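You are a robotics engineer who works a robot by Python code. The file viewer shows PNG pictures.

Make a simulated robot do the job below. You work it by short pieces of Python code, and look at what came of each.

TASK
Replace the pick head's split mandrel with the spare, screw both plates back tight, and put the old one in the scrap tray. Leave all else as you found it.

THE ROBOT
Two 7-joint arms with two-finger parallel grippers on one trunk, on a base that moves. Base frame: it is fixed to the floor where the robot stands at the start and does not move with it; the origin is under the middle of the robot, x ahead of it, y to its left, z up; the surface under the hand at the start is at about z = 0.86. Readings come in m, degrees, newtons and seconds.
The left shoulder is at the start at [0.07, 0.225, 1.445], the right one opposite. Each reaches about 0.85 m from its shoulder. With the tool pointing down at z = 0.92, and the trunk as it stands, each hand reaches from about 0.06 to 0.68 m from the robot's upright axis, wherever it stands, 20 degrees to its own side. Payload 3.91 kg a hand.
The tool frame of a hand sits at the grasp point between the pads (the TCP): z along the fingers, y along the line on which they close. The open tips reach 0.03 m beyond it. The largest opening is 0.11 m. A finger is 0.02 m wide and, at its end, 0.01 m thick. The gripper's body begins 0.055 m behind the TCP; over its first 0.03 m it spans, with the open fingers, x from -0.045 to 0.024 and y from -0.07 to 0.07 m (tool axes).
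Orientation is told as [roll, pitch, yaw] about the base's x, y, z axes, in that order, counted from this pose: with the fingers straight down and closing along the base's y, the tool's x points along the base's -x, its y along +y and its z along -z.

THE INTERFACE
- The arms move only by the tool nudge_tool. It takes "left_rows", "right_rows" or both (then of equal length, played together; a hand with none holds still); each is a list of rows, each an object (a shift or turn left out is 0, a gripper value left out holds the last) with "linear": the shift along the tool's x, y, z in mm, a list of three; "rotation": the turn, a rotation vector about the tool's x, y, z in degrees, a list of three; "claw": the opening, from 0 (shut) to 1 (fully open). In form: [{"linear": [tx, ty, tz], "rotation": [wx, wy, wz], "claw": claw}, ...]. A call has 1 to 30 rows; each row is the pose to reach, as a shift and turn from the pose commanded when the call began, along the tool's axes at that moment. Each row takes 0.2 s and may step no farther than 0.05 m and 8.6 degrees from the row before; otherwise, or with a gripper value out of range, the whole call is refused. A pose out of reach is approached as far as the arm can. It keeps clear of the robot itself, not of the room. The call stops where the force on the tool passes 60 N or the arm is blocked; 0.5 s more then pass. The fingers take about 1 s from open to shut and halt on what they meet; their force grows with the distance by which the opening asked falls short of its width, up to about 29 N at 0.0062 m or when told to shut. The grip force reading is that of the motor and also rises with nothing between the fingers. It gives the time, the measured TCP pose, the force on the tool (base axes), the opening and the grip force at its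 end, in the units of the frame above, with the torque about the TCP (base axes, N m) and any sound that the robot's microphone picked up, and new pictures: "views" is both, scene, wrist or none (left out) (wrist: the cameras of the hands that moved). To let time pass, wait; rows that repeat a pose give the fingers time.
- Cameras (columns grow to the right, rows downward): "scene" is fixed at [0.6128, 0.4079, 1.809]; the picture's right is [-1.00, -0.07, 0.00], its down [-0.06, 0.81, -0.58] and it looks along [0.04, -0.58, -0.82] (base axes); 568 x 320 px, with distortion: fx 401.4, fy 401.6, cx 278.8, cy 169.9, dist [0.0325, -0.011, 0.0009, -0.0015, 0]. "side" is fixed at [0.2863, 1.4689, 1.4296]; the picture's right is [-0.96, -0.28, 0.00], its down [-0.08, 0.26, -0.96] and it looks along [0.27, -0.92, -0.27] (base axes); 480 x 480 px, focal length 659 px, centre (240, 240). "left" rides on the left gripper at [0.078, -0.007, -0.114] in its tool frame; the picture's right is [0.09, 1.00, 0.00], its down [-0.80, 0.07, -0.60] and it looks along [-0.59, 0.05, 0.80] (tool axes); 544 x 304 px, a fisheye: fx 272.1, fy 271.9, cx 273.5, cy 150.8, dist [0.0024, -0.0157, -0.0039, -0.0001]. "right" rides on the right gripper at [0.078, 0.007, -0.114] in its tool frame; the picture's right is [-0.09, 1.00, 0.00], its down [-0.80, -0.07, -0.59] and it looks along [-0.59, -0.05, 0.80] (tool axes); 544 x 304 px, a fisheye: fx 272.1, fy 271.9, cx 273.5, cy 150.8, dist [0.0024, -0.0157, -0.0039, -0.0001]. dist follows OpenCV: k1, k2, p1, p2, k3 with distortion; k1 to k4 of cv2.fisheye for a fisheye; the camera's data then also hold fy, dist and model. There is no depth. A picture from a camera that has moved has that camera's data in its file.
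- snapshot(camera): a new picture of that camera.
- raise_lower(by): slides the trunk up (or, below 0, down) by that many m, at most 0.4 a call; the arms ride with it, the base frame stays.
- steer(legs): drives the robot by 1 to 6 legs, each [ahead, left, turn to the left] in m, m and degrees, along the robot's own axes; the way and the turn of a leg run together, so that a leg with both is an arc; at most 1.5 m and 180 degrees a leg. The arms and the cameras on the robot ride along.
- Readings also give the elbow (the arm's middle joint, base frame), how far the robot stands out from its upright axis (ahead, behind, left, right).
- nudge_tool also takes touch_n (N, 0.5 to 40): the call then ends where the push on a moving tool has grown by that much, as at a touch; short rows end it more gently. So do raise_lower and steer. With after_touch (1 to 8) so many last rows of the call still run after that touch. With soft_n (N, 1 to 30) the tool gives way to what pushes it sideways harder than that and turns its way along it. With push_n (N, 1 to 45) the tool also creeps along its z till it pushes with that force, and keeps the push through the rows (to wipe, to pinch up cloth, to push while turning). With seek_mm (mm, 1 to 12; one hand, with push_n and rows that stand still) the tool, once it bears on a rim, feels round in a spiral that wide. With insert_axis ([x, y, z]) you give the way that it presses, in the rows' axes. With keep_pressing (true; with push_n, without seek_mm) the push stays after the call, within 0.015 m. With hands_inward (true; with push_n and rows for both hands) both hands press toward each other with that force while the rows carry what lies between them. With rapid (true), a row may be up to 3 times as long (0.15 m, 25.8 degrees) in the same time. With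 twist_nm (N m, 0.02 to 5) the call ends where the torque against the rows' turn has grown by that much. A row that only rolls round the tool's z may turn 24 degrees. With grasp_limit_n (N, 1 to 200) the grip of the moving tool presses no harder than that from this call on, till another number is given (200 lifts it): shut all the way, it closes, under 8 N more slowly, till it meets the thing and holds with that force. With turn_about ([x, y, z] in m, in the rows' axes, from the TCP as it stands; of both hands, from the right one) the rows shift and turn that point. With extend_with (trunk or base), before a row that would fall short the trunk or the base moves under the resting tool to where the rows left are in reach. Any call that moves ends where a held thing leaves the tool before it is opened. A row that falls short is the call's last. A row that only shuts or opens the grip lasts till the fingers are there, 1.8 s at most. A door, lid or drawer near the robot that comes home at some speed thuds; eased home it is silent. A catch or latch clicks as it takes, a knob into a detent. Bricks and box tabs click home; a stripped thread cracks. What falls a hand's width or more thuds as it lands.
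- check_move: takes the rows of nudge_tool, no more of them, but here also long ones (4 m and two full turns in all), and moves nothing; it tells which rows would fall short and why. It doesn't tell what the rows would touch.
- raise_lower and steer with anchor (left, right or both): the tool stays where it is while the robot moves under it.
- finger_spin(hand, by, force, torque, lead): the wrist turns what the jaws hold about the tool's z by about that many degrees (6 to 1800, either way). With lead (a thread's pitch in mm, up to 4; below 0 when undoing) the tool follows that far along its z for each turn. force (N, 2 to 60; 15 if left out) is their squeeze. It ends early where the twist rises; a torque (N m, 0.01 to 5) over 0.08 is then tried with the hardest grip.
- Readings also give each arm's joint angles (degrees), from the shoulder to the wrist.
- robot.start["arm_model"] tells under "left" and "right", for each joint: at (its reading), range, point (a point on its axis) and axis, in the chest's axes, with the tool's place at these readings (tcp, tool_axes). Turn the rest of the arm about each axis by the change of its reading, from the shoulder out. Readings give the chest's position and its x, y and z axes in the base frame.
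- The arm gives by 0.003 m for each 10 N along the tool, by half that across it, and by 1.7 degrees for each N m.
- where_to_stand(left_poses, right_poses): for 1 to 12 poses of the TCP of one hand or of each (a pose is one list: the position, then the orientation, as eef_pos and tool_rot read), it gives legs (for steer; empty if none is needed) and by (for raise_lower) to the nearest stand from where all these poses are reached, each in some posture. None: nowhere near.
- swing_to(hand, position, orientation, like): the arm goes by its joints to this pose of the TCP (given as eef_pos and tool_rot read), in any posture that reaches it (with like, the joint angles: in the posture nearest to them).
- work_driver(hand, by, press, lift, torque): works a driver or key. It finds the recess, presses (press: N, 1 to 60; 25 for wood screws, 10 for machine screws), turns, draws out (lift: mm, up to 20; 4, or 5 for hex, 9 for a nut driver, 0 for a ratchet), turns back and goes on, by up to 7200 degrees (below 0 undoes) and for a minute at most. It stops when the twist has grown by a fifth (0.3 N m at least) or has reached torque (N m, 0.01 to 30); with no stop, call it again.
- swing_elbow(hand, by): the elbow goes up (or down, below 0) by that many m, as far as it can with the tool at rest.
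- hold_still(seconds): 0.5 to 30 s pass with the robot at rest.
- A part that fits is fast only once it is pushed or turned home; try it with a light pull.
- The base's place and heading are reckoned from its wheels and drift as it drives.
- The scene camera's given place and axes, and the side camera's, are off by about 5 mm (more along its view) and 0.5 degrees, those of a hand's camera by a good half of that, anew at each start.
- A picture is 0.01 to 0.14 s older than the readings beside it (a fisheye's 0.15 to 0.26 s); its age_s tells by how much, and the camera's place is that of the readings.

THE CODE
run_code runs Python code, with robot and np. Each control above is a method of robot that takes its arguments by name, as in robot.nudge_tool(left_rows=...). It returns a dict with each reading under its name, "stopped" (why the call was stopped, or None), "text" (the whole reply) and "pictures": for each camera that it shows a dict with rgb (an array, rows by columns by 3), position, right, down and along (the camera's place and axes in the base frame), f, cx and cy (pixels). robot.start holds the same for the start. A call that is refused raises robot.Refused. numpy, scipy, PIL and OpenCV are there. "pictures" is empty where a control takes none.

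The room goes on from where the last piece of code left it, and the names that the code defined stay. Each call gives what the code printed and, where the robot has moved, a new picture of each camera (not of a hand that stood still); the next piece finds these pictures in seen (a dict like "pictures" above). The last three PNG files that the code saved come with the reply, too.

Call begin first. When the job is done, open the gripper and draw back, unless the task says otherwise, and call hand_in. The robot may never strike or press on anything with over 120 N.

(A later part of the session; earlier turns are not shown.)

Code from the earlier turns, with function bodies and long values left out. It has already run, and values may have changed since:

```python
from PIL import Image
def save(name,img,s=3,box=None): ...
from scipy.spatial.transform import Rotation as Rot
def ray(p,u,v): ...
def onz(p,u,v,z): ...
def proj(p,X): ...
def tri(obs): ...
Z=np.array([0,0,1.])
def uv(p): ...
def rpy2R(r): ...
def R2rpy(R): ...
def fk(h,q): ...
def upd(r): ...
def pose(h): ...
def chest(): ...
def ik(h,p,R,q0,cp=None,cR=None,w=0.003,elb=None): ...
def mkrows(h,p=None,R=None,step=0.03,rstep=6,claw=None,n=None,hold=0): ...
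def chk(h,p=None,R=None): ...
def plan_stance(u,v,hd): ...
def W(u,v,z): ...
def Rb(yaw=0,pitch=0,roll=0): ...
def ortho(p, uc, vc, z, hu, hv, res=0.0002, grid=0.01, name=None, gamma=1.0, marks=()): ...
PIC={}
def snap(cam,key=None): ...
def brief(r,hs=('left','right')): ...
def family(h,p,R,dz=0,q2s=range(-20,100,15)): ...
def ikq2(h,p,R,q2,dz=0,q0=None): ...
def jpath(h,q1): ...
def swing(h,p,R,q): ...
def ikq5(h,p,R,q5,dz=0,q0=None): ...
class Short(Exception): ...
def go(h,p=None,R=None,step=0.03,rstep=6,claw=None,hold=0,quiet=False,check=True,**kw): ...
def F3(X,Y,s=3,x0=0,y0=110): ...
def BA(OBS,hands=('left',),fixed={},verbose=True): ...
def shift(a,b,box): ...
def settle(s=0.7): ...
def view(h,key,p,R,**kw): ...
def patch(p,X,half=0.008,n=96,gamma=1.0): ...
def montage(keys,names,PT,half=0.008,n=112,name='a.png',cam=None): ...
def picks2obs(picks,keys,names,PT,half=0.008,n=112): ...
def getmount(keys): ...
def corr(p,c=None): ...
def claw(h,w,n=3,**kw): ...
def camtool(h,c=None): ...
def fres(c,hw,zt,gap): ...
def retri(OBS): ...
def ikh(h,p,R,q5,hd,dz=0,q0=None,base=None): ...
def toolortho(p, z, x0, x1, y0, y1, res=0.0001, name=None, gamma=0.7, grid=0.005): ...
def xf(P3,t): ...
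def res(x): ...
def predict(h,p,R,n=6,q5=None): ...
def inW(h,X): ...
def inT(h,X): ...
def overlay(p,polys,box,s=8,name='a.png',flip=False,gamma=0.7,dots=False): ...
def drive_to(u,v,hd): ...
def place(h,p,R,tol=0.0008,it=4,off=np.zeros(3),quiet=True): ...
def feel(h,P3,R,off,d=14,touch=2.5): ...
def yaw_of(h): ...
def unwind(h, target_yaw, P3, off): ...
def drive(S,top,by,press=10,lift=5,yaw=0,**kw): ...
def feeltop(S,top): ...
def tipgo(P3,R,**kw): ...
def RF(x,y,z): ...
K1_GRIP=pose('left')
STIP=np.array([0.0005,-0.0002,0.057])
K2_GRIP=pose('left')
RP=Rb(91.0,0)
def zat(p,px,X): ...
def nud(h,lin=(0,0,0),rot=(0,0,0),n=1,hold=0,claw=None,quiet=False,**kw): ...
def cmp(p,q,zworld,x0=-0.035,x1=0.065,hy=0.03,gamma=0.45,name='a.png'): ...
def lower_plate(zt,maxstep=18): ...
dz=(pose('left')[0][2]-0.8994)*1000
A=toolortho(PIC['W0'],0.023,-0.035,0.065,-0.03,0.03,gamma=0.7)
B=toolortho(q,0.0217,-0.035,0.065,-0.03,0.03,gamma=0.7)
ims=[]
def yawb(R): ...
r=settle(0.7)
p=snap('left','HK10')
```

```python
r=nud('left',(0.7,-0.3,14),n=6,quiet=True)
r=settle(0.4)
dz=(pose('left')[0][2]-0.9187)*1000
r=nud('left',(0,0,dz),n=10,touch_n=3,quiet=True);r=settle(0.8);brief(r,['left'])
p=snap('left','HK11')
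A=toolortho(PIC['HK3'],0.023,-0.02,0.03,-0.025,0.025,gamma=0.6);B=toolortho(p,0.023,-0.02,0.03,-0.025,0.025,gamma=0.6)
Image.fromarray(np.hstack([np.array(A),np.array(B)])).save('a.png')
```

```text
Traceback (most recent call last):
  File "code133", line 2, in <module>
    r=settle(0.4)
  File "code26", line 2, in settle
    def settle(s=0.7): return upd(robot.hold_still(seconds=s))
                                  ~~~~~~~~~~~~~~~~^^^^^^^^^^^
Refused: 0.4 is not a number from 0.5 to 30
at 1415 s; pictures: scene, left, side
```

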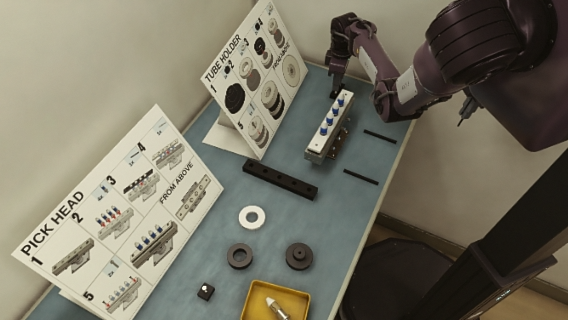

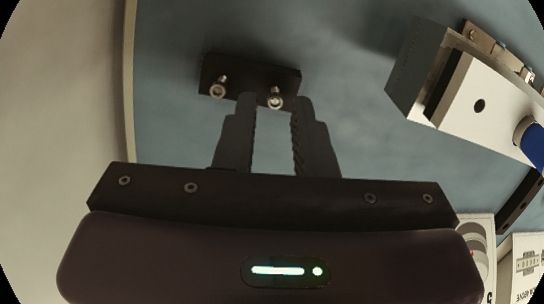

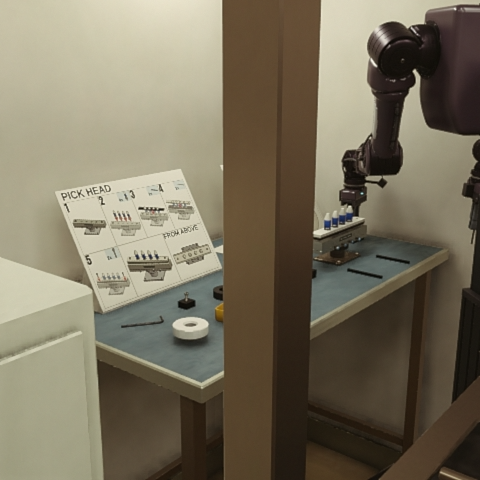

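```python
r=settle(0.5)
dz=(pose('left')[0][2]-0.9187)*1000
r=nud('left',(0,0,dz),n=10,touch_n=3,quiet=True);r=settle(0.8);brief(r,['left'])
p=snap('left','HK11')
A=toolortho(PIC['HK3'],0.023,-0.02,0.03,-0.025,0.025,gamma=0.6);B=toolortho(p,0.023,-0.02,0.03,-0.025,0.025,gamma=0.6)
Image.fromarray(np.hstack([np.array(A),np.array(B)])).save('a.png')
```

```text
t=1419.2 stopped=None
 left uv [ 0.6934 -0.3209  0.9195] rotb [ 0.1  0.4 10.1] F [-0.2 -0.5  0.7] T [-0.03 -0.    0.01] w 0.0202 gf 0.2 q [25.3, -8.7, -10.3, 55.2, 21.0, -81.3, 41.8] elb [ 0.463 -0.057  1.181]
at 1419 s; pictures: scene, left, side, a.png
```

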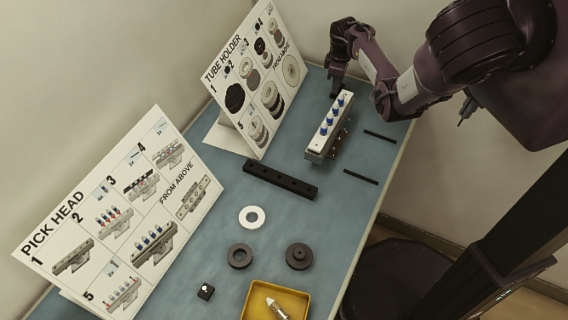

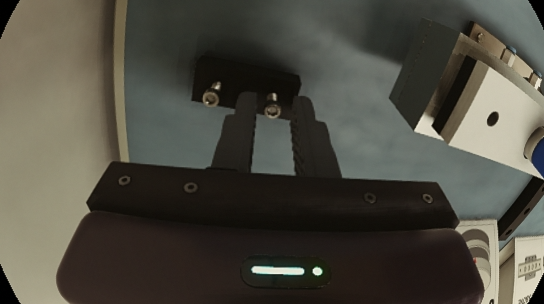

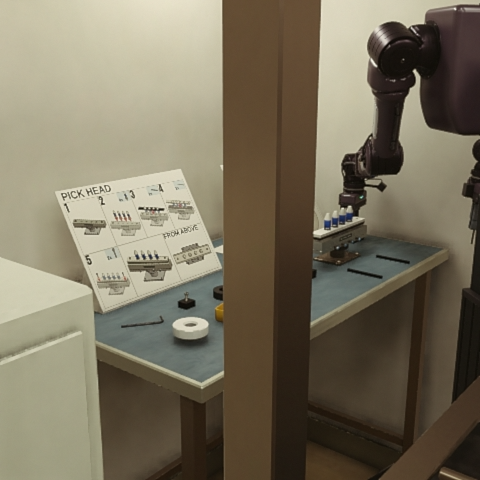

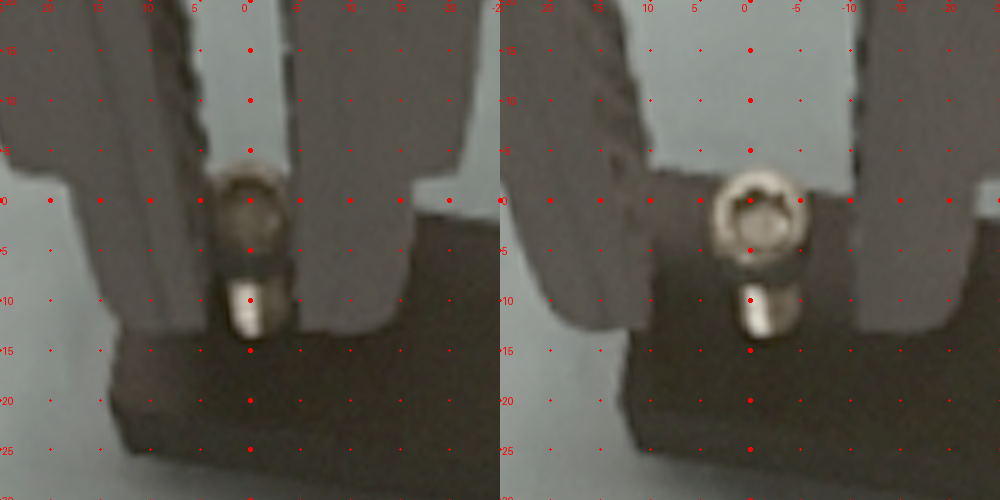

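```python
r=nud('left',(0.7,-1.1,0),n=2,quiet=True);r=settle(0.5)
r=claw('left',0.012,n=3);r=claw('left',0.0,n=5,grasp_limit_n=200);r=settle(0.6);brief(r,['left'])
p=snap('left','HK12')
r=nud('left',(0,0,-25),n=16,touch_n=5,quiet=True);r=settle(0.7);brief(r,['left'])
q=snap('left','HK13')
A=toolortho(p,0.023,-0.02,0.03,-0.025,0.025,gamma=0.6);B=toolortho(q,0.023,-0.02,0.03,-0.025,0.025,gamma=0.6);C=toolortho(PIC['HK1'],0.023,-0.02,0.03,-0.025,0.025,gamma=0.6)
Image.fromarray(np.hstack([np.array(A),np.array(B),np.array(C)])).save('a.png')
```

```text
t=1423.8 stopped=None
 left uv [ 0.6931 -0.3244  0.9196] rotb [-0.3  0.3 10.1] F [-0.5 -0.6 -0.5] T [0.02 0.02 0.01] w 0.0086 gf 28.6 q [25.4, -8.9, -10.2, 55.2, 21.0, -80.9, 41.8] elb [ 0.463 -0.057  1.182]
t=1428.1 stopped=None
 left uv [ 0.6929 -0.3244  0.9449] rotb [-0.3  0.3 10.1] F [ 0.3 -0.2 -0.1] T [ 0.   -0.01  0.  ] w 0.0086 gf 28.7 q [24.6, -8.0, -12.1, 60.4, 22.4, -85.5, 41.6] elb [ 0.46  -0.051  1.181]
at 1428 s; pictures: scene, left, side, a.png
```

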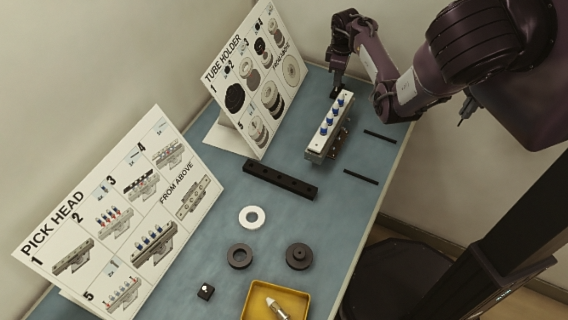

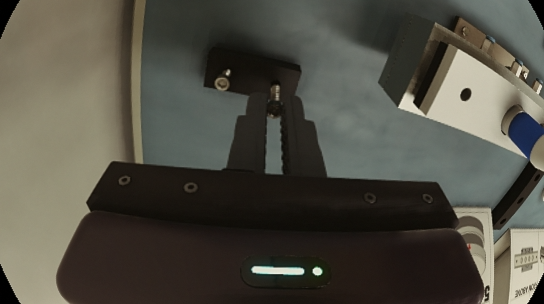

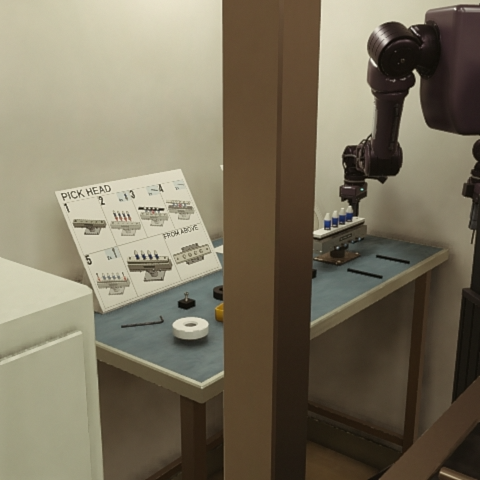

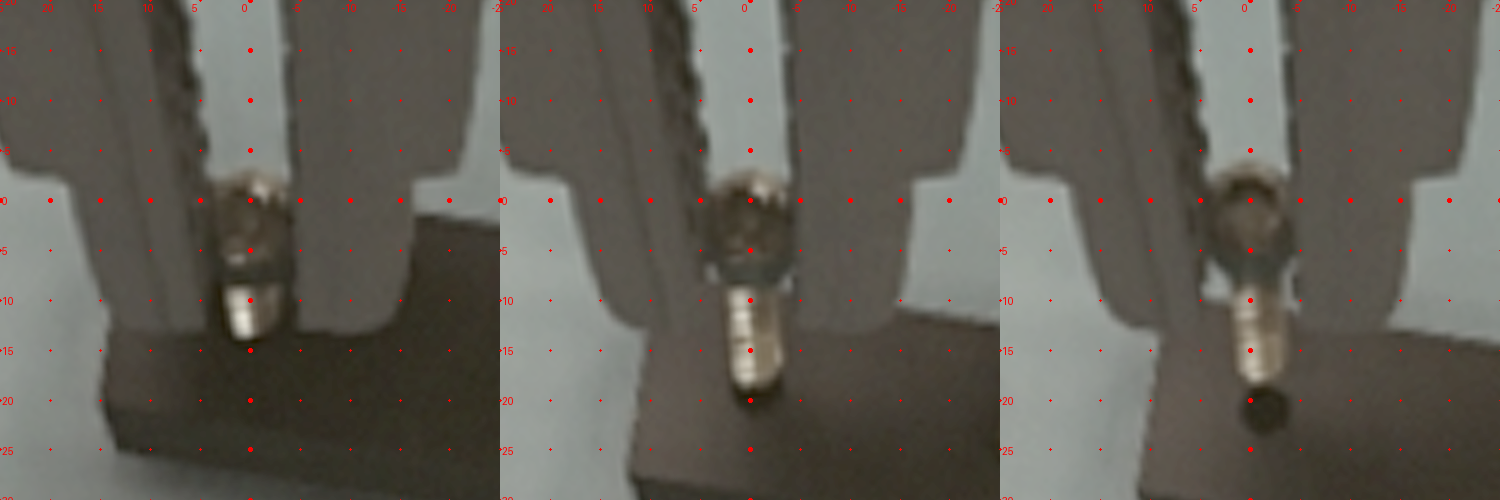

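```python
go('left',W(0.6925,-0.3236,1.0),Rb(10),step=0.015,quiet=True)
go('left',W(0.68,-0.29,1.033),Rb(10),step=0.015,quiet=True)
go('left',W(0.6355,-0.2442,1.031),Rb(10),step=0.012,quiet=True)
r=settle(0.8);brief(r,['left'])
def screwview(p,zplate=0.960,ztip=0.058,name='a.png',gamma=0.8,extra=()):
    A=toolortho(p,p['tcp'][2]-zplate,-0.02,0.02,-0.015,0.015,res=0.00007,gamma=gamma,grid=0.0025*2)
    B=toolortho(p,ztip,-0.02,0.02,-0.015,0.015,res=0.00007,gamma=gamma)
    L=[np.array(A),np.array(B)]+[np.array(toolortho(e,e['tcp'][2]-zplate,-0.02,0.02,-0.015,0.015,res=0.00007,gamma=gamma)) for e in extra]
    Image.fromarray(np.hstack(L)).save(name)
p=snap('left','IB0');screwview(p,extra=[PIC['SB3']])
```

```text
t=1433.1 stopped=None
 left uv [ 0.6345 -0.247   1.0309] rotb [-0.1 -0.1  9.6] F [0.2 0.6 0.5] T [-0.    0.01  0.02] w 0.0086 gf 29.2 q [8.9, 4.6, -22.3, 98.2, 28.0, -106.2, 43.7] elb [0.442 0.047 1.149]
at 1433 s; pictures: scene, left, side, a.png
```

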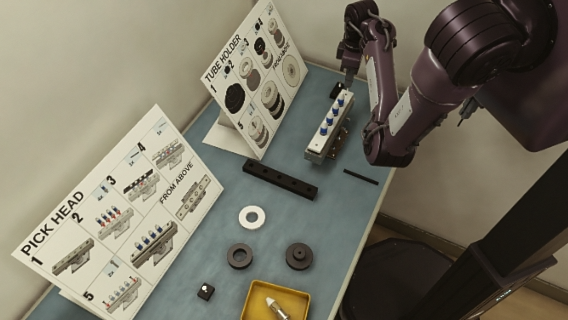

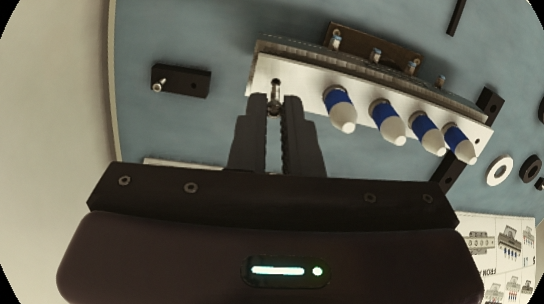

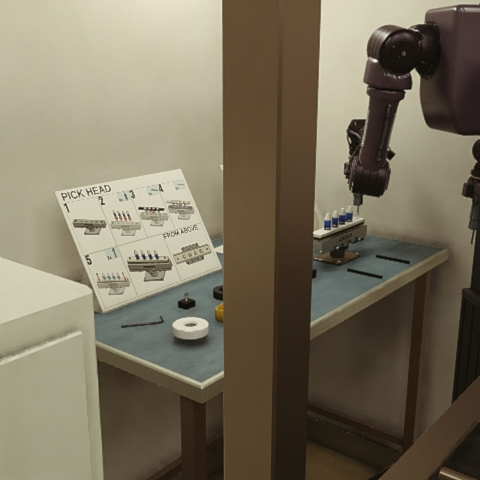

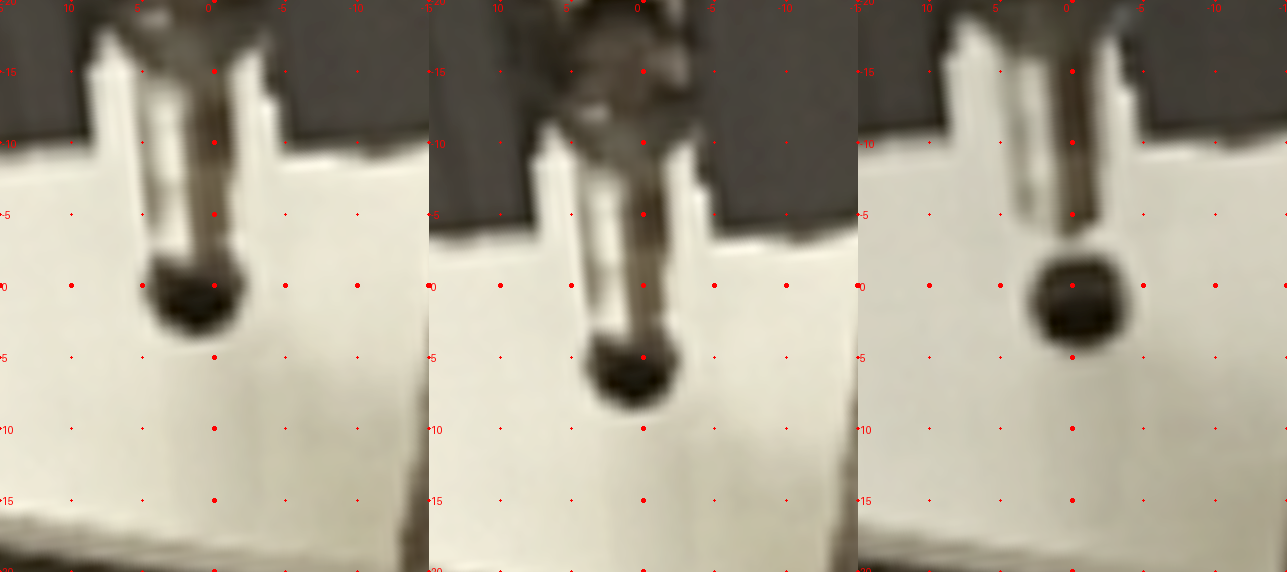

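```python
r=nud('left',(-1.2,0.7,9),n=6,touch_n=3,quiet=True);r=settle(0.8);brief(r,['left'])
p=snap('left','IB1');screwview(p,extra=[PIC['SB2']])
```

```text
t=1435.4 stopped=None
 left uv [ 0.6358 -0.2441  1.0219] rotb [-0.2 -0.1  9.6] F [ 0.1 -0.9  0.3] T [ 0.01  0.04 -0.02] w 0.0086 gf 29.4 q [8.2, 4.2, -21.6, 97.1, 27.9, -104.6, 42.9] elb [0.439 0.045 1.146]
at 1435 s; pictures: scene, left, side, a.png
```

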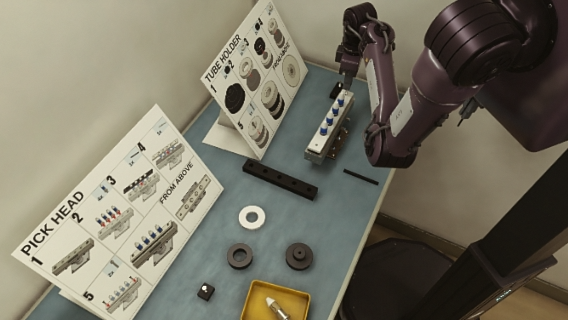

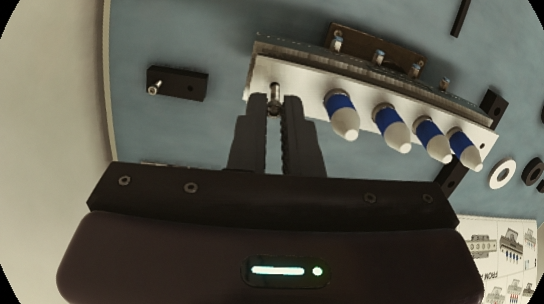

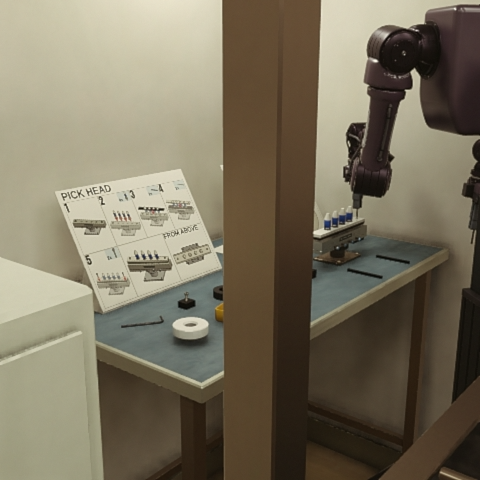

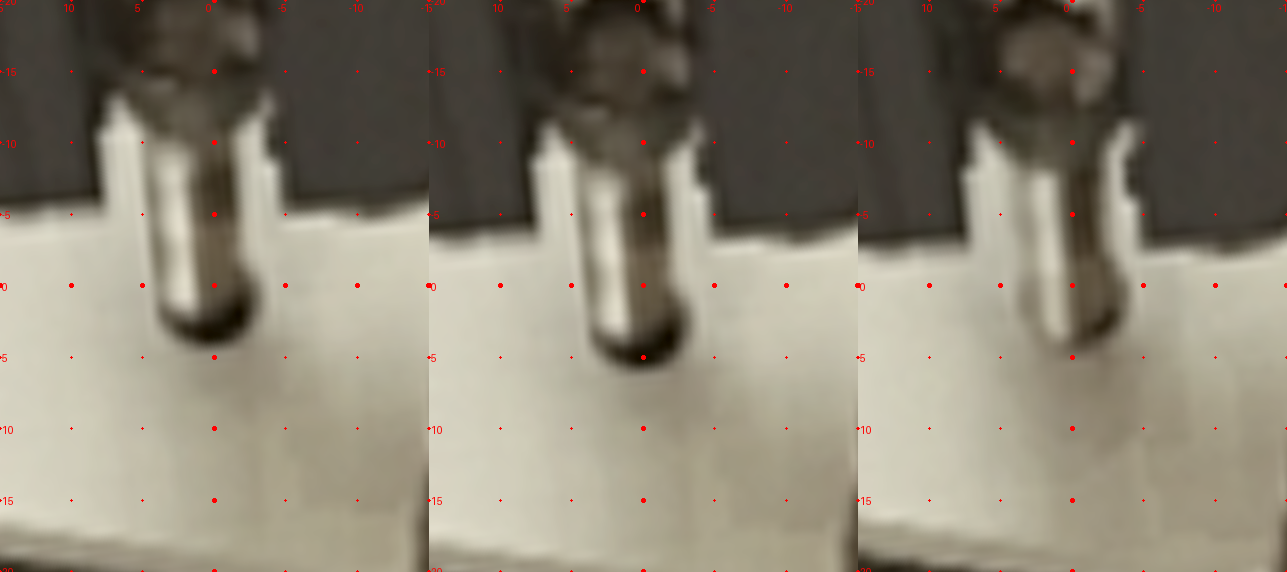

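```python
r=nud('left',(-0.4,-0.6,0),n=1,quiet=True)
r=nud('left',(0,0,16),n=20,touch_n=3,quiet=True);st=r['stopped'];r=settle(0.6);brief(r,['left'])
if not st:
    r=nud('left',(0,0,16),n=24,touch_n=3,quiet=True);st=r['stopped'];r=settle(0.6);brief(r,['left'])
p=snap('left','IB2');screwview(p,ztip=0.024,extra=[PIC['SB1']])
```

```text
t=1440.9 stopped=None
 left uv [ 0.6363 -0.2449  1.0039] rotb [-0.2 -0.1  9.6] F [ 0.4 -0.8 -1. ] T [-0.01 -0.03  0.01] w 0.0086 gf 29.5 q [7.5, 3.1, -20.7, 94.7, 27.9, -101.7, 42.1] elb [0.432 0.044 1.147]
t=1445.5 stopped=stopped in row 21 (left hand): the force on the tool changed by as much as was asked; the commanded pose now lies on the row's line, as far along as the tool got
 left uv [ 0.6356 -0.2456  0.9955] rotb [-0.2 -0.1  9.6] F [-1.4 -1.3 -0.9] T [-0.02 -0.01 -0.02] w 0.0086 gf 28.6 q [7.0, 2.4, -20.2, 93.4, 27.8, -100.0, 41.6] elb [0.429 0.039 1.146]
  >> stopped in row 21 (left hand): the force on the tool changed by as much as was asked; the commanded pose now lies on the row's line, as far along as the tool got
t=1446.2 stopped=None
 left uv [ 0.6356 -0.2456  0.9955] rotb [-0.2 -0.1  9.6] F [-1.7 -0.8 -0.5] T [-0.01  0.02 -0.01] w 0.0086 gf 28.9 q [7.0, 2.4, -20.2, 93.4, 27.8, -100.0, 41.6] elb [0.429 0.039 1.146]
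at 1446 s; pictures: scene, left, side, a.png
```

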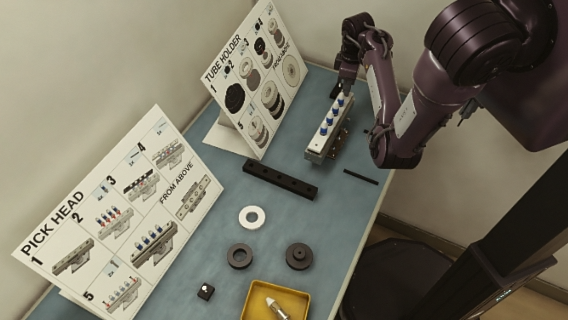

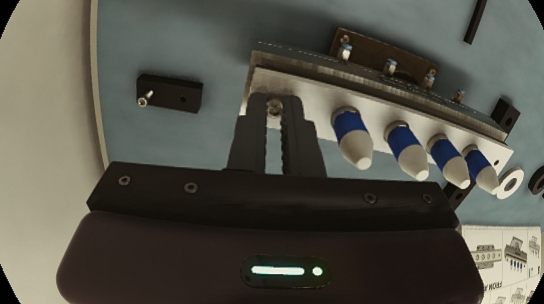

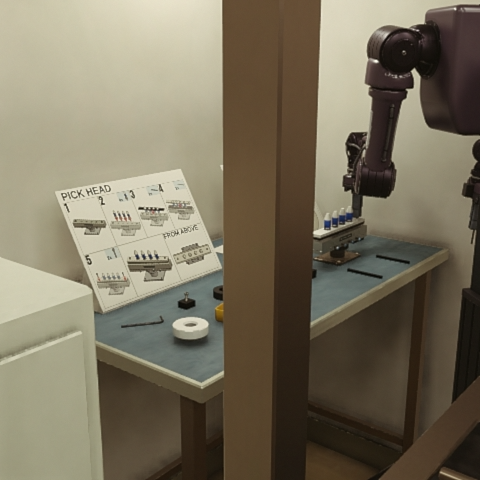

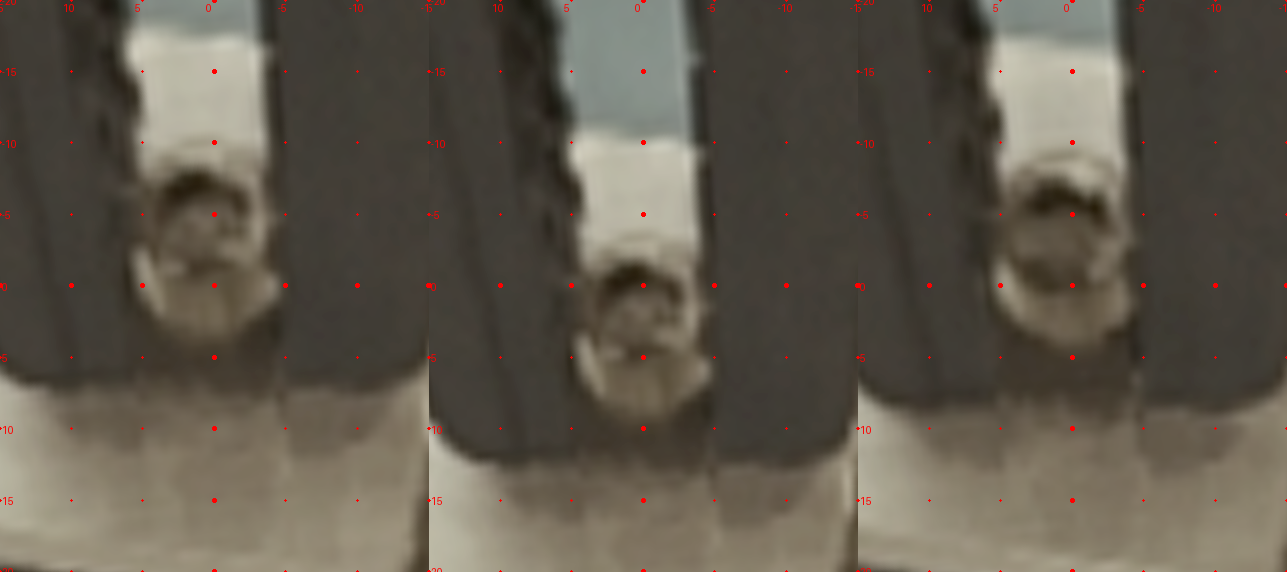

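```python
r=nud('left',(0.6,-0.2,0),n=1,quiet=True);r=settle(0.5);brief(r,['left'])
r=nud('left',(0,0,5),n=12,touch_n=4,quiet=True);st=r['stopped'];r=settle(0.6);brief(r,['left'])
p=snap('left','IB3');screwview(p,ztip=0.024,extra=[PIC['SB1']])
```

```text
t=1447.1 stopped=None
 left uv [ 0.6356 -0.2457  0.9955] rotb [-0.1 -0.1  9.7] F [-0.3  2.7  2.1] T [ 0.05 -0.01 -0.01] w 0.0086 gf 29.5 q [7.3, 2.4, -20.4, 93.1, 27.8, -100.0, 41.7] elb [0.429 0.042 1.149]
t=1448.9 stopped=stopped in row 7 (left hand): the force on the tool changed by as much as was asked; the commanded pose now lies on the row's line, as far along as the tool got
 left uv [ 0.6356 -0.2457  0.9955] rotb [-0.1 -0.2  9.6] F [ 1.4  0.7 -0.3] T [ 0.06 -0.03  0.02] w 0.0086 gf 29.0 q [7.1, 2.5, -20.5, 93.4, 27.8, -100.1, 41.8] elb [0.431 0.042 1.147]
  >> stopped in row 7 (left hand): the force on the tool changed by as much as was asked; the commanded pose now lies on the row's line, as far along as the tool got
t=1449.5 stopped=None
 left uv [ 0.6355 -0.2458  0.9955] rotb [-0.1 -0.2  9.6] F [ 1.5  1.4 -1.1] T [ 0.06 -0.05  0.01] w 0.0086 gf 28.9 q [7.1, 2.6, -20.5, 93.4, 27.8, -100.1, 41.8] elb [0.431 0.042 1.147]
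at 1450 s; pictures: scene, side, a.png
```

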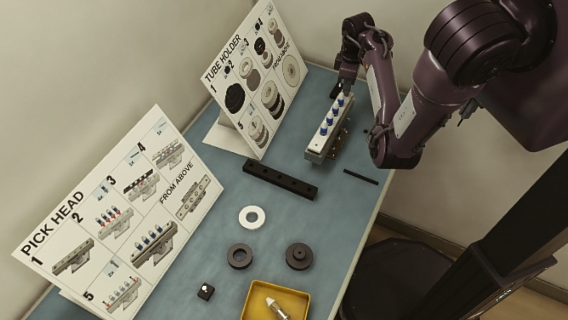

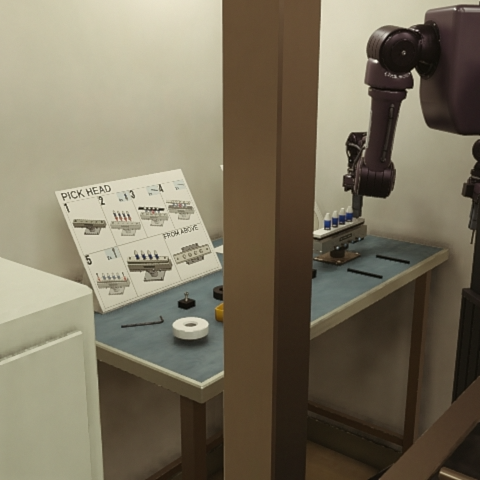

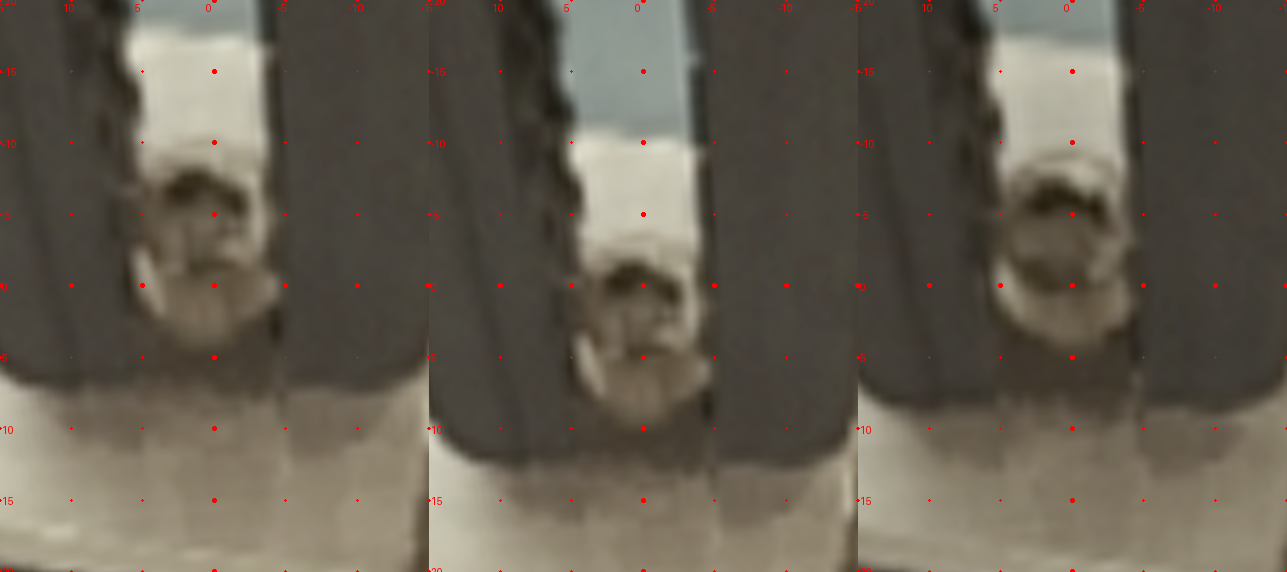

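```python
r=claw('left',0.017,n=4);r=settle(0.5);brief(r,['left'])
p0=snap('left','IB4')
PB=W(0.6352,-0.2452,0.9958)
go('left',PB+Z*0.001,Rb(80),quiet=True)
r=go('left',PB,Rb(150),quiet=True);r=settle(0.7);brief(r,['left'])
p=snap('left','IB5')
def headview(ps,zw,name='a.png',gamma=0.7):
    Image.fromarray(np.hstack([np.array(toolortho(e,e['tcp'][2]-zw,-0.015,0.015,-0.015,0.015,res=0.00006,gamma=gamma)) for e in ps])).save(name)
headview([p0,p],0.9708)
```

```text
t=1451.5 stopped=None
 left uv [ 0.6354 -0.2457  0.9937] rotb [-0.1 -0.1  9.6] F [-0.3  0.9  0. ] T [-0.01  0.01  0.  ] w 0.0177 gf 0.0 q [7.1, 2.5, -20.6, 93.3, 27.8, -100.0, 41.9] elb [0.431 0.042 1.147]
t=1457.8 stopped=None
 left uv [ 0.6357 -0.2451  0.998 ] rotb [  0.1  -0.1 150.1] F [ 0.3  1.3 -0.3] T [-0.01  0.02  0.  ] w 0.0177 gf 0.0 q [15.3, 7.3, -33.9, 87.3, 67.6, -105.6, 154.7] elb [0.472 0.033 1.157]
at 1458 s; pictures: scene, left, side, a.png
```

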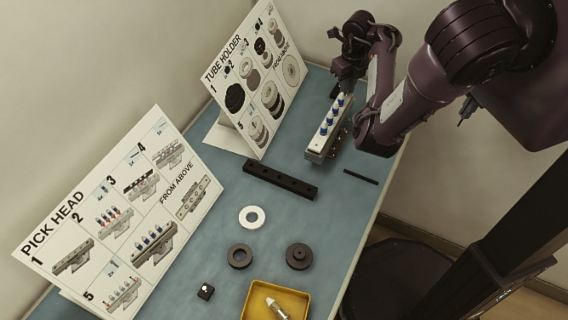

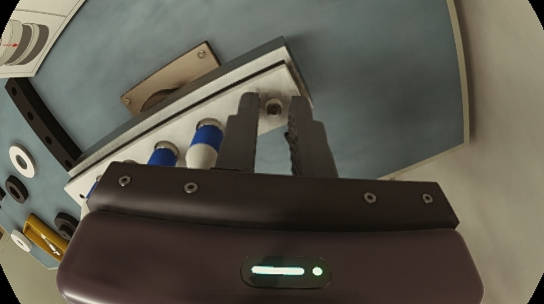

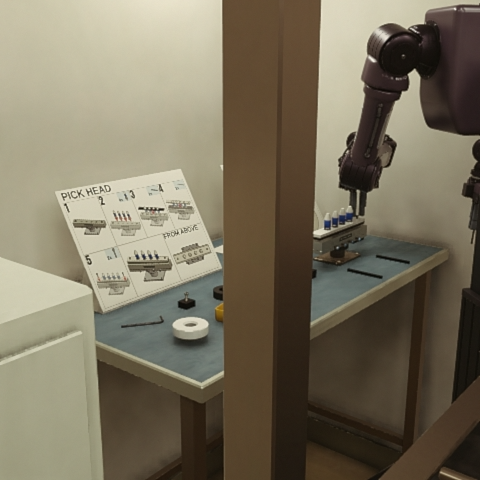

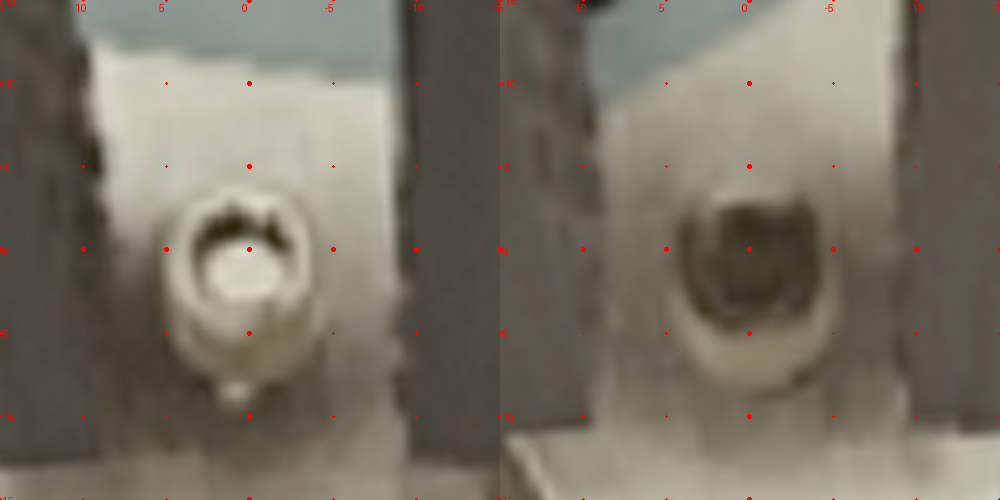

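```python
r=nud('left',(0.2,0,1.2),n=2,quiet=True);r=settle(0.5);brief(r,['left'])
r=upd(robot.finger_spin(hand='left',by=720,force=15,lead=0.8));brief(r,['left'])
r=settle(0.6);brief(r,['left'])
p=snap('left','IB6');headview([PIC['IB4'],p],0.9708)
```

```text
t=1459.1 stopped=None
 left uv [ 0.635  -0.2466  0.9962] rotb [  0.1  -0.1 150.1] F [-0.1  0.5  0.2] T [-0.01  0.01 -0.03] w 0.0177 gf 0.1 q [15.2, 6.9, -33.5, 86.8, 67.5, -105.2, 154.3] elb [0.471 0.034 1.156]
t=1513.6 stopped=None
 left uv [ 0.636  -0.2443  0.9958] rotb [-0.4  1.1 28.7] F [-0.5  0.2 -0.5] T [-0.03 -0.   -0.04] w 0.0167 gf 0.0 q [6.8, 1.6, -19.1, 93.6, 27.4, -100.3, 60.0] elb [0.429 0.04  1.146]
  >> fingers rolled: 720.0
  >> strokes: 8
t=1514.2 stopped=None
 left uv [ 0.6359 -0.2443  0.9958] rotb [-0.4  1.1 28.7] F [ 0.1  0.4 -0.8] T [ 0.01 -0.01 -0.04] w 0.0167 gf 0.0 q [6.8, 1.6, -19.1, 93.6, 27.4, -100.3, 60.0] elb [0.426 0.042 1.148]
at 1514 s; pictures: scene, left, side, a.png
```

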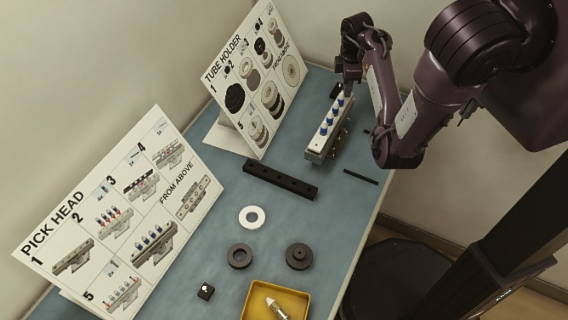

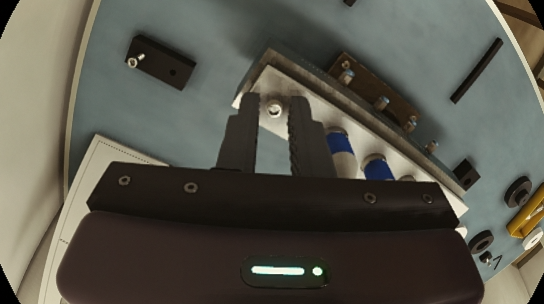

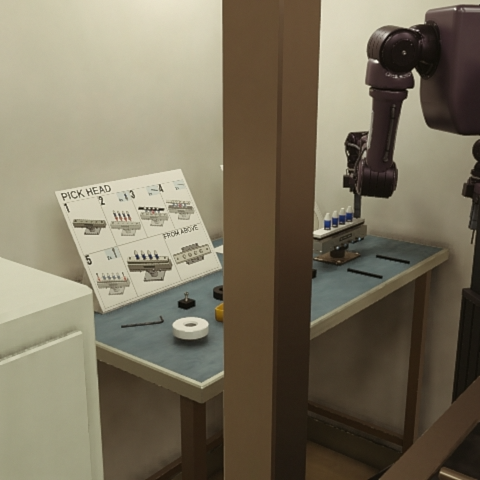

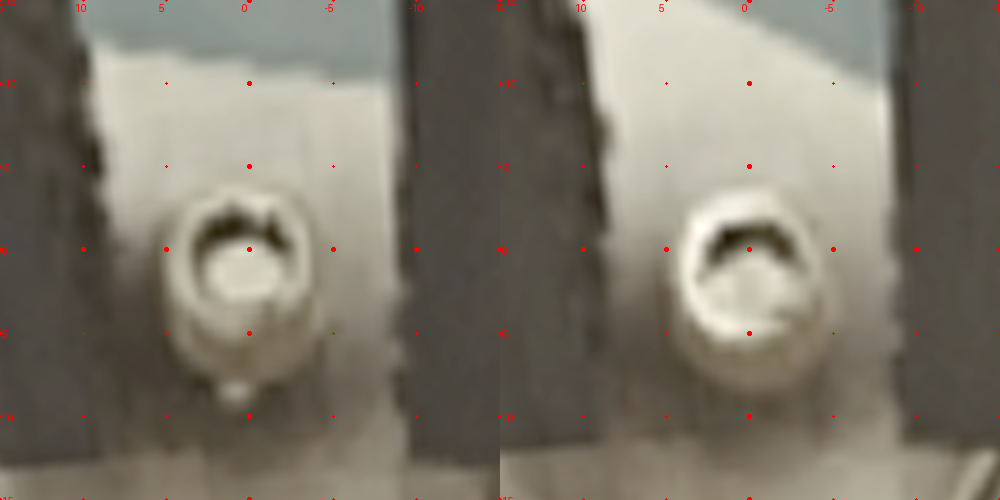

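```python
r=claw('left',0.0,n=6,grasp_limit_n=200);r=settle(0.5);brief(r,['left'])
r=nud('left',(0,0,-3),n=10,touch_n=4,quiet=True);r=settle(0.5);brief(r,['left'])
p=snap('left','IB7');headview([PIC['IB6'],p],0.9708)
```

```text
t=1516.9 stopped=None
 left uv [ 0.6356 -0.2445  0.9955] rotb [-0.3  1.1 28.7] F [0.1 0.9 0.1] T [-0.02  0.06 -0.04] w 0.0079 gf 28.5 q [6.8, 1.6, -19.1, 93.5, 27.4, -100.3, 60.0] elb [0.426 0.036 1.148]
t=1518.8 stopped=stopped in row 7 (left hand): the force on the tool changed by as much as was asked; the commanded pose now lies on the row's line, as far along as the tool got
 left uv [ 0.6356 -0.2445  0.9955] rotb [-0.3  1.1 28.7] F [-1.  -0.9 -0.6] T [-0.02  0.01  0.02] w 0.0079 gf 29.1 q [6.8, 1.6, -19.1, 93.6, 27.4, -100.3, 60.0] elb [0.425 0.038 1.144]
  >> stopped in row 7 (left hand): the force on the tool changed by as much as was asked; the commanded pose now lies on the row's line, as far along as the tool got
t=1519.3 stopped=None
 left uv [ 0.6356 -0.2445  0.9955] rotb [-0.3  1.1 28.7] F [ 0.2  0.3 -0.4] T [-0.02  0.05  0.04] w 0.0079 gf 28.6 q [6.8, 1.6, -19.1, 93.6, 27.4, -100.3, 60.0] elb [0.425 0.038 1.144]
at 1519 s; pictures: scene, left, side, a.png
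```

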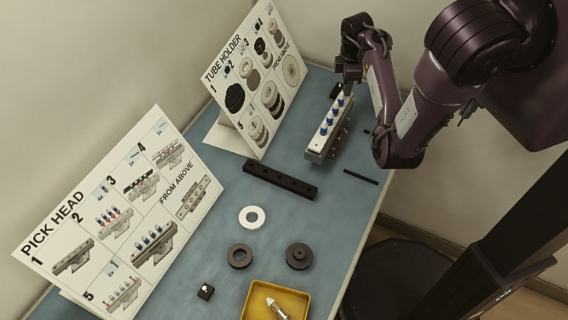

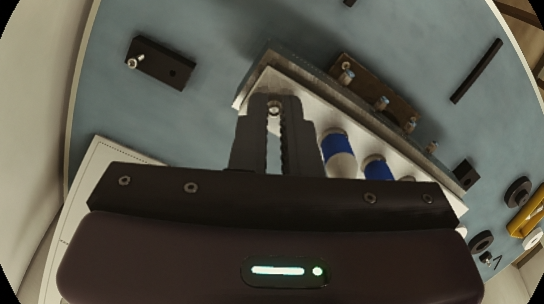

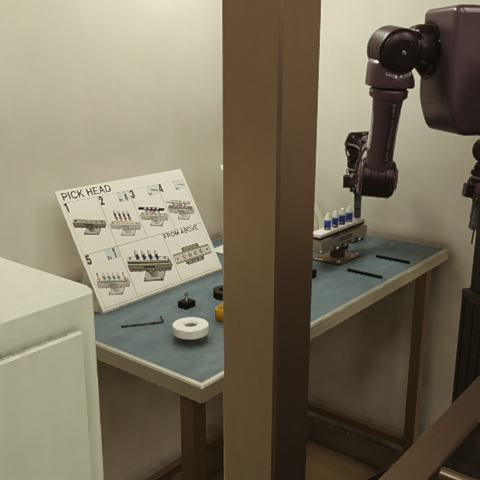

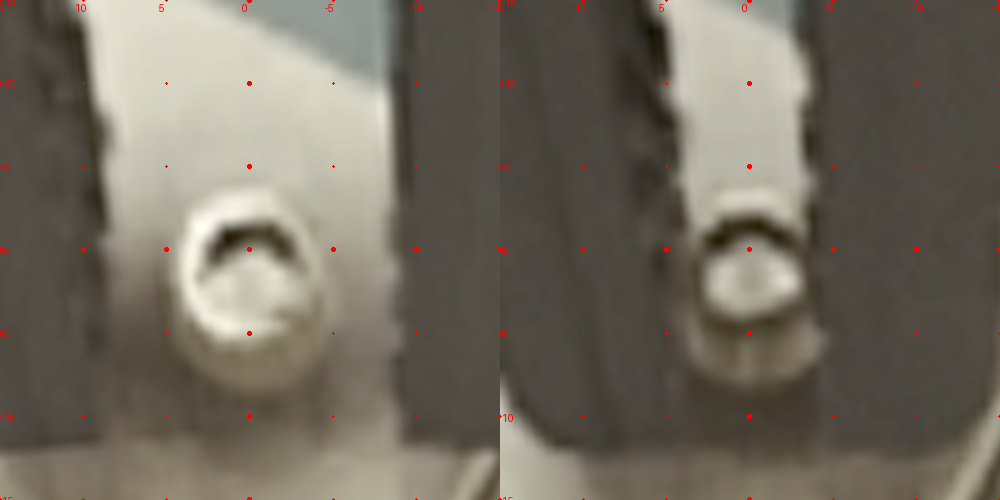

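```python
r=claw('left',0.017,n=4)
PB=W(0.6354,-0.2450,0.9945)
go('left',PB+Z*0.001,Rb(90),quiet=True)
r=go('left',PB,Rb(150),quiet=True);r=settle(0.7);brief(r,['left'])
p=snap('left','IB8');headview([PIC['IB5'],p],0.9700)
```

```text
t=1526.3 stopped=None
 left uv [ 0.6333 -0.2461  0.9962] rotb [ -0.1  -0.1 150.2] F [ 0.7 -1.  -0.2] T [-0.03 -0.01 -0.03] w 0.0168 gf 0.0 q [15.8, 7.2, -34.6, 86.3, 69.5, -105.7, 153.4] elb [0.473 0.029 1.159]
at 1526 s; pictures: scene, left, side, a.png
```

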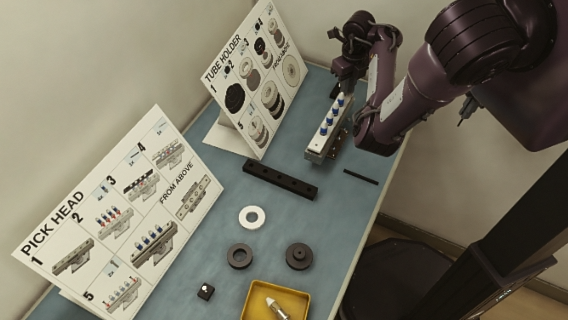

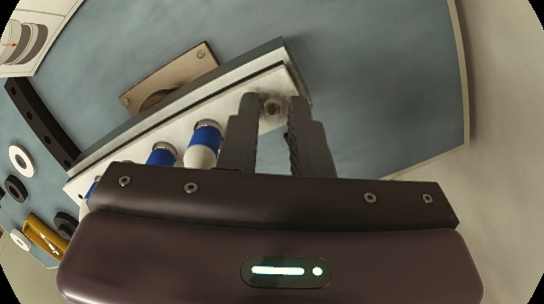

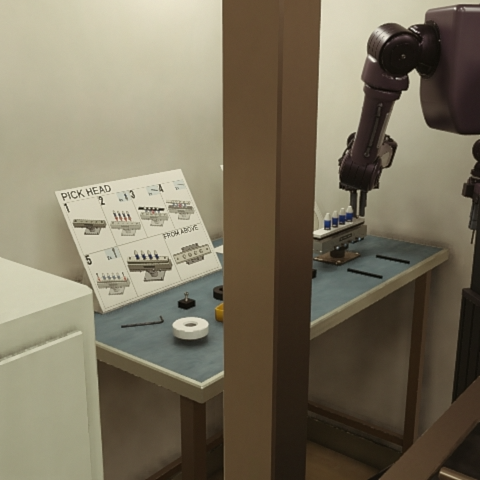

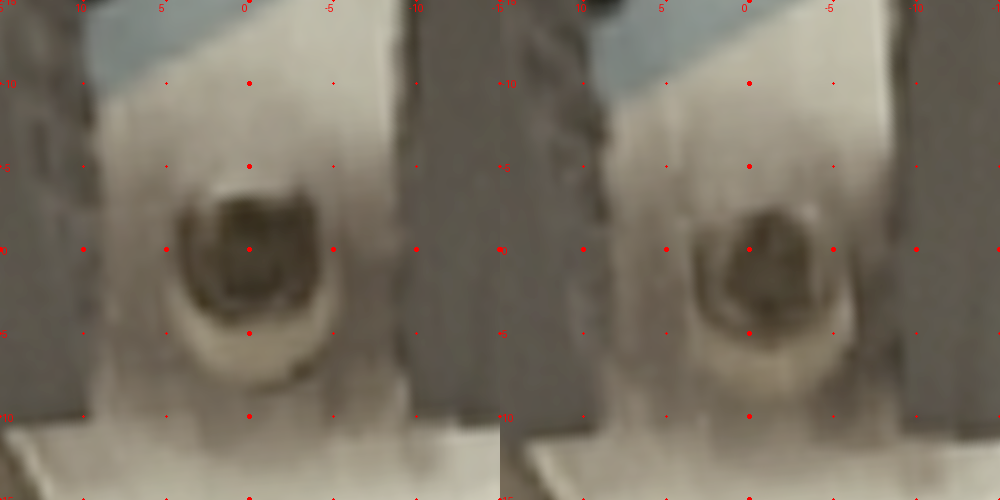

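```python
r=nud('left',(0.8,-1.1,0.8),n=2,quiet=True);r=settle(0.5);brief(r,['left'])
r=upd(robot.finger_spin(hand='left',by=720,force=15,lead=0.8));brief(r,['left'])
r=settle(0.6);brief(r,['left'])
p=snap('left','IB9');headview([PIC['IB6'],p],0.9680)
```

```text
t=1527.4 stopped=None
 left uv [ 0.6358 -0.2454  0.995 ] rotb [ -0.1  -0.2 150.2] F [-1.1 -0.5  0.1] T [-0.03 -0.    0.04] w 0.0168 gf 0.0 q [15.7, 6.9, -34.1, 85.9, 69.5, -105.3, 153.0] elb [0.471 0.028 1.16 ]
t=1589.0 stopped=None
 left uv [ 0.6362 -0.2455  0.9955] rotb [ 0.2 -0.1 88.4] F [0.1 0.  1. ] T [0.01 0.   0.04] w 0.0150 gf 0.1 q [11.9, 5.1, -28.6, 89.3, 54.0, -102.7, 102.0] elb [0.454 0.037 1.154]
  >> fingers rolled: 720.0
  >> strokes: 9
t=1589.6 stopped=None
 left uv [ 0.6362 -0.2455  0.9955] rotb [ 0.2 -0.1 88.4] F [-0.   0.3 -0.3] T [-0.01 -0.03  0.03] w 0.0150 gf 0.0 q [11.9, 5.1, -28.6, 89.3, 54.0, -102.7, 102.0] elb [0.454 0.037 1.154]
at 1590 s; pictures: scene, left, side, a.png
```

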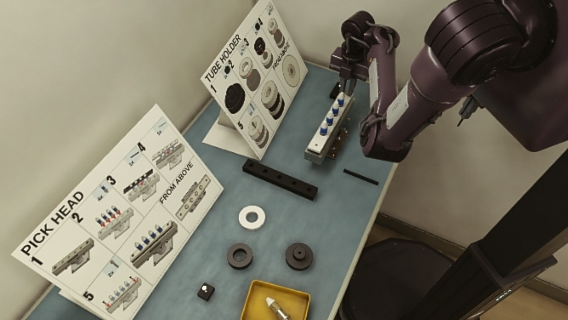

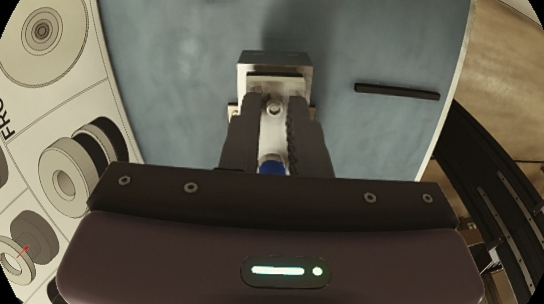

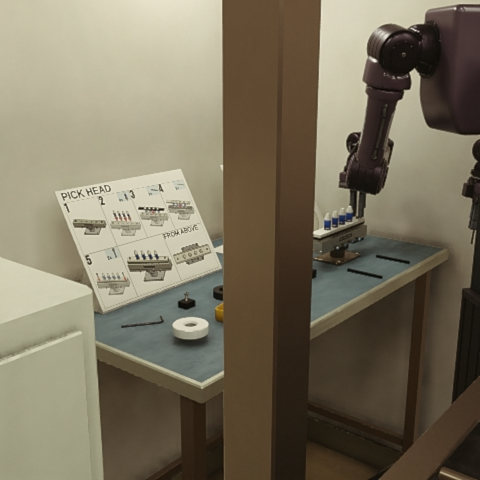

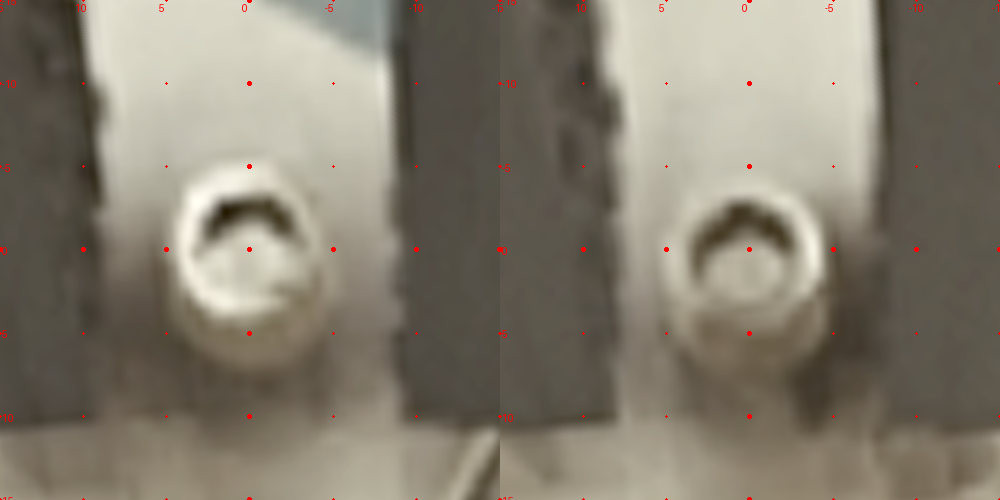

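```python
claw('left',0.020,n=3,grasp_limit_n=200)
go('left',W(0.636,-0.2455,1.03),Rb(88),step=0.012,quiet=True)
go('left',W(0.68,-0.29,1.03),Rb(15),step=0.015,quiet=True)
go('left',W(0.6934,-0.3586,0.99),Rb(10),step=0.015,quiet=True)
r=go('left',W(0.6932,-0.3590,0.934),Rb(10),step=0.012);r=settle(0.7)
p=snap('left','HK14')
toolortho(p,p['tcp'][2]-0.8954,-0.02,0.03,-0.025,0.025,name='a.png',gamma=0.6)
```

```text
t=1598.3 stopped=None
 left uv [ 0.6918 -0.3588  0.9351] rotb [ 0.  -0.3  9.9] F [ 0.3  0.  -0.2] T [-0.02 -0.01  0.01] w 0.0197 gf 0.0 q [31.0, -10.3, -12.1, 49.0, 16.2, -80.7, 49.2] elb [ 0.476 -0.081  1.201]
at 1599 s; pictures: scene, left, side, a.png
```

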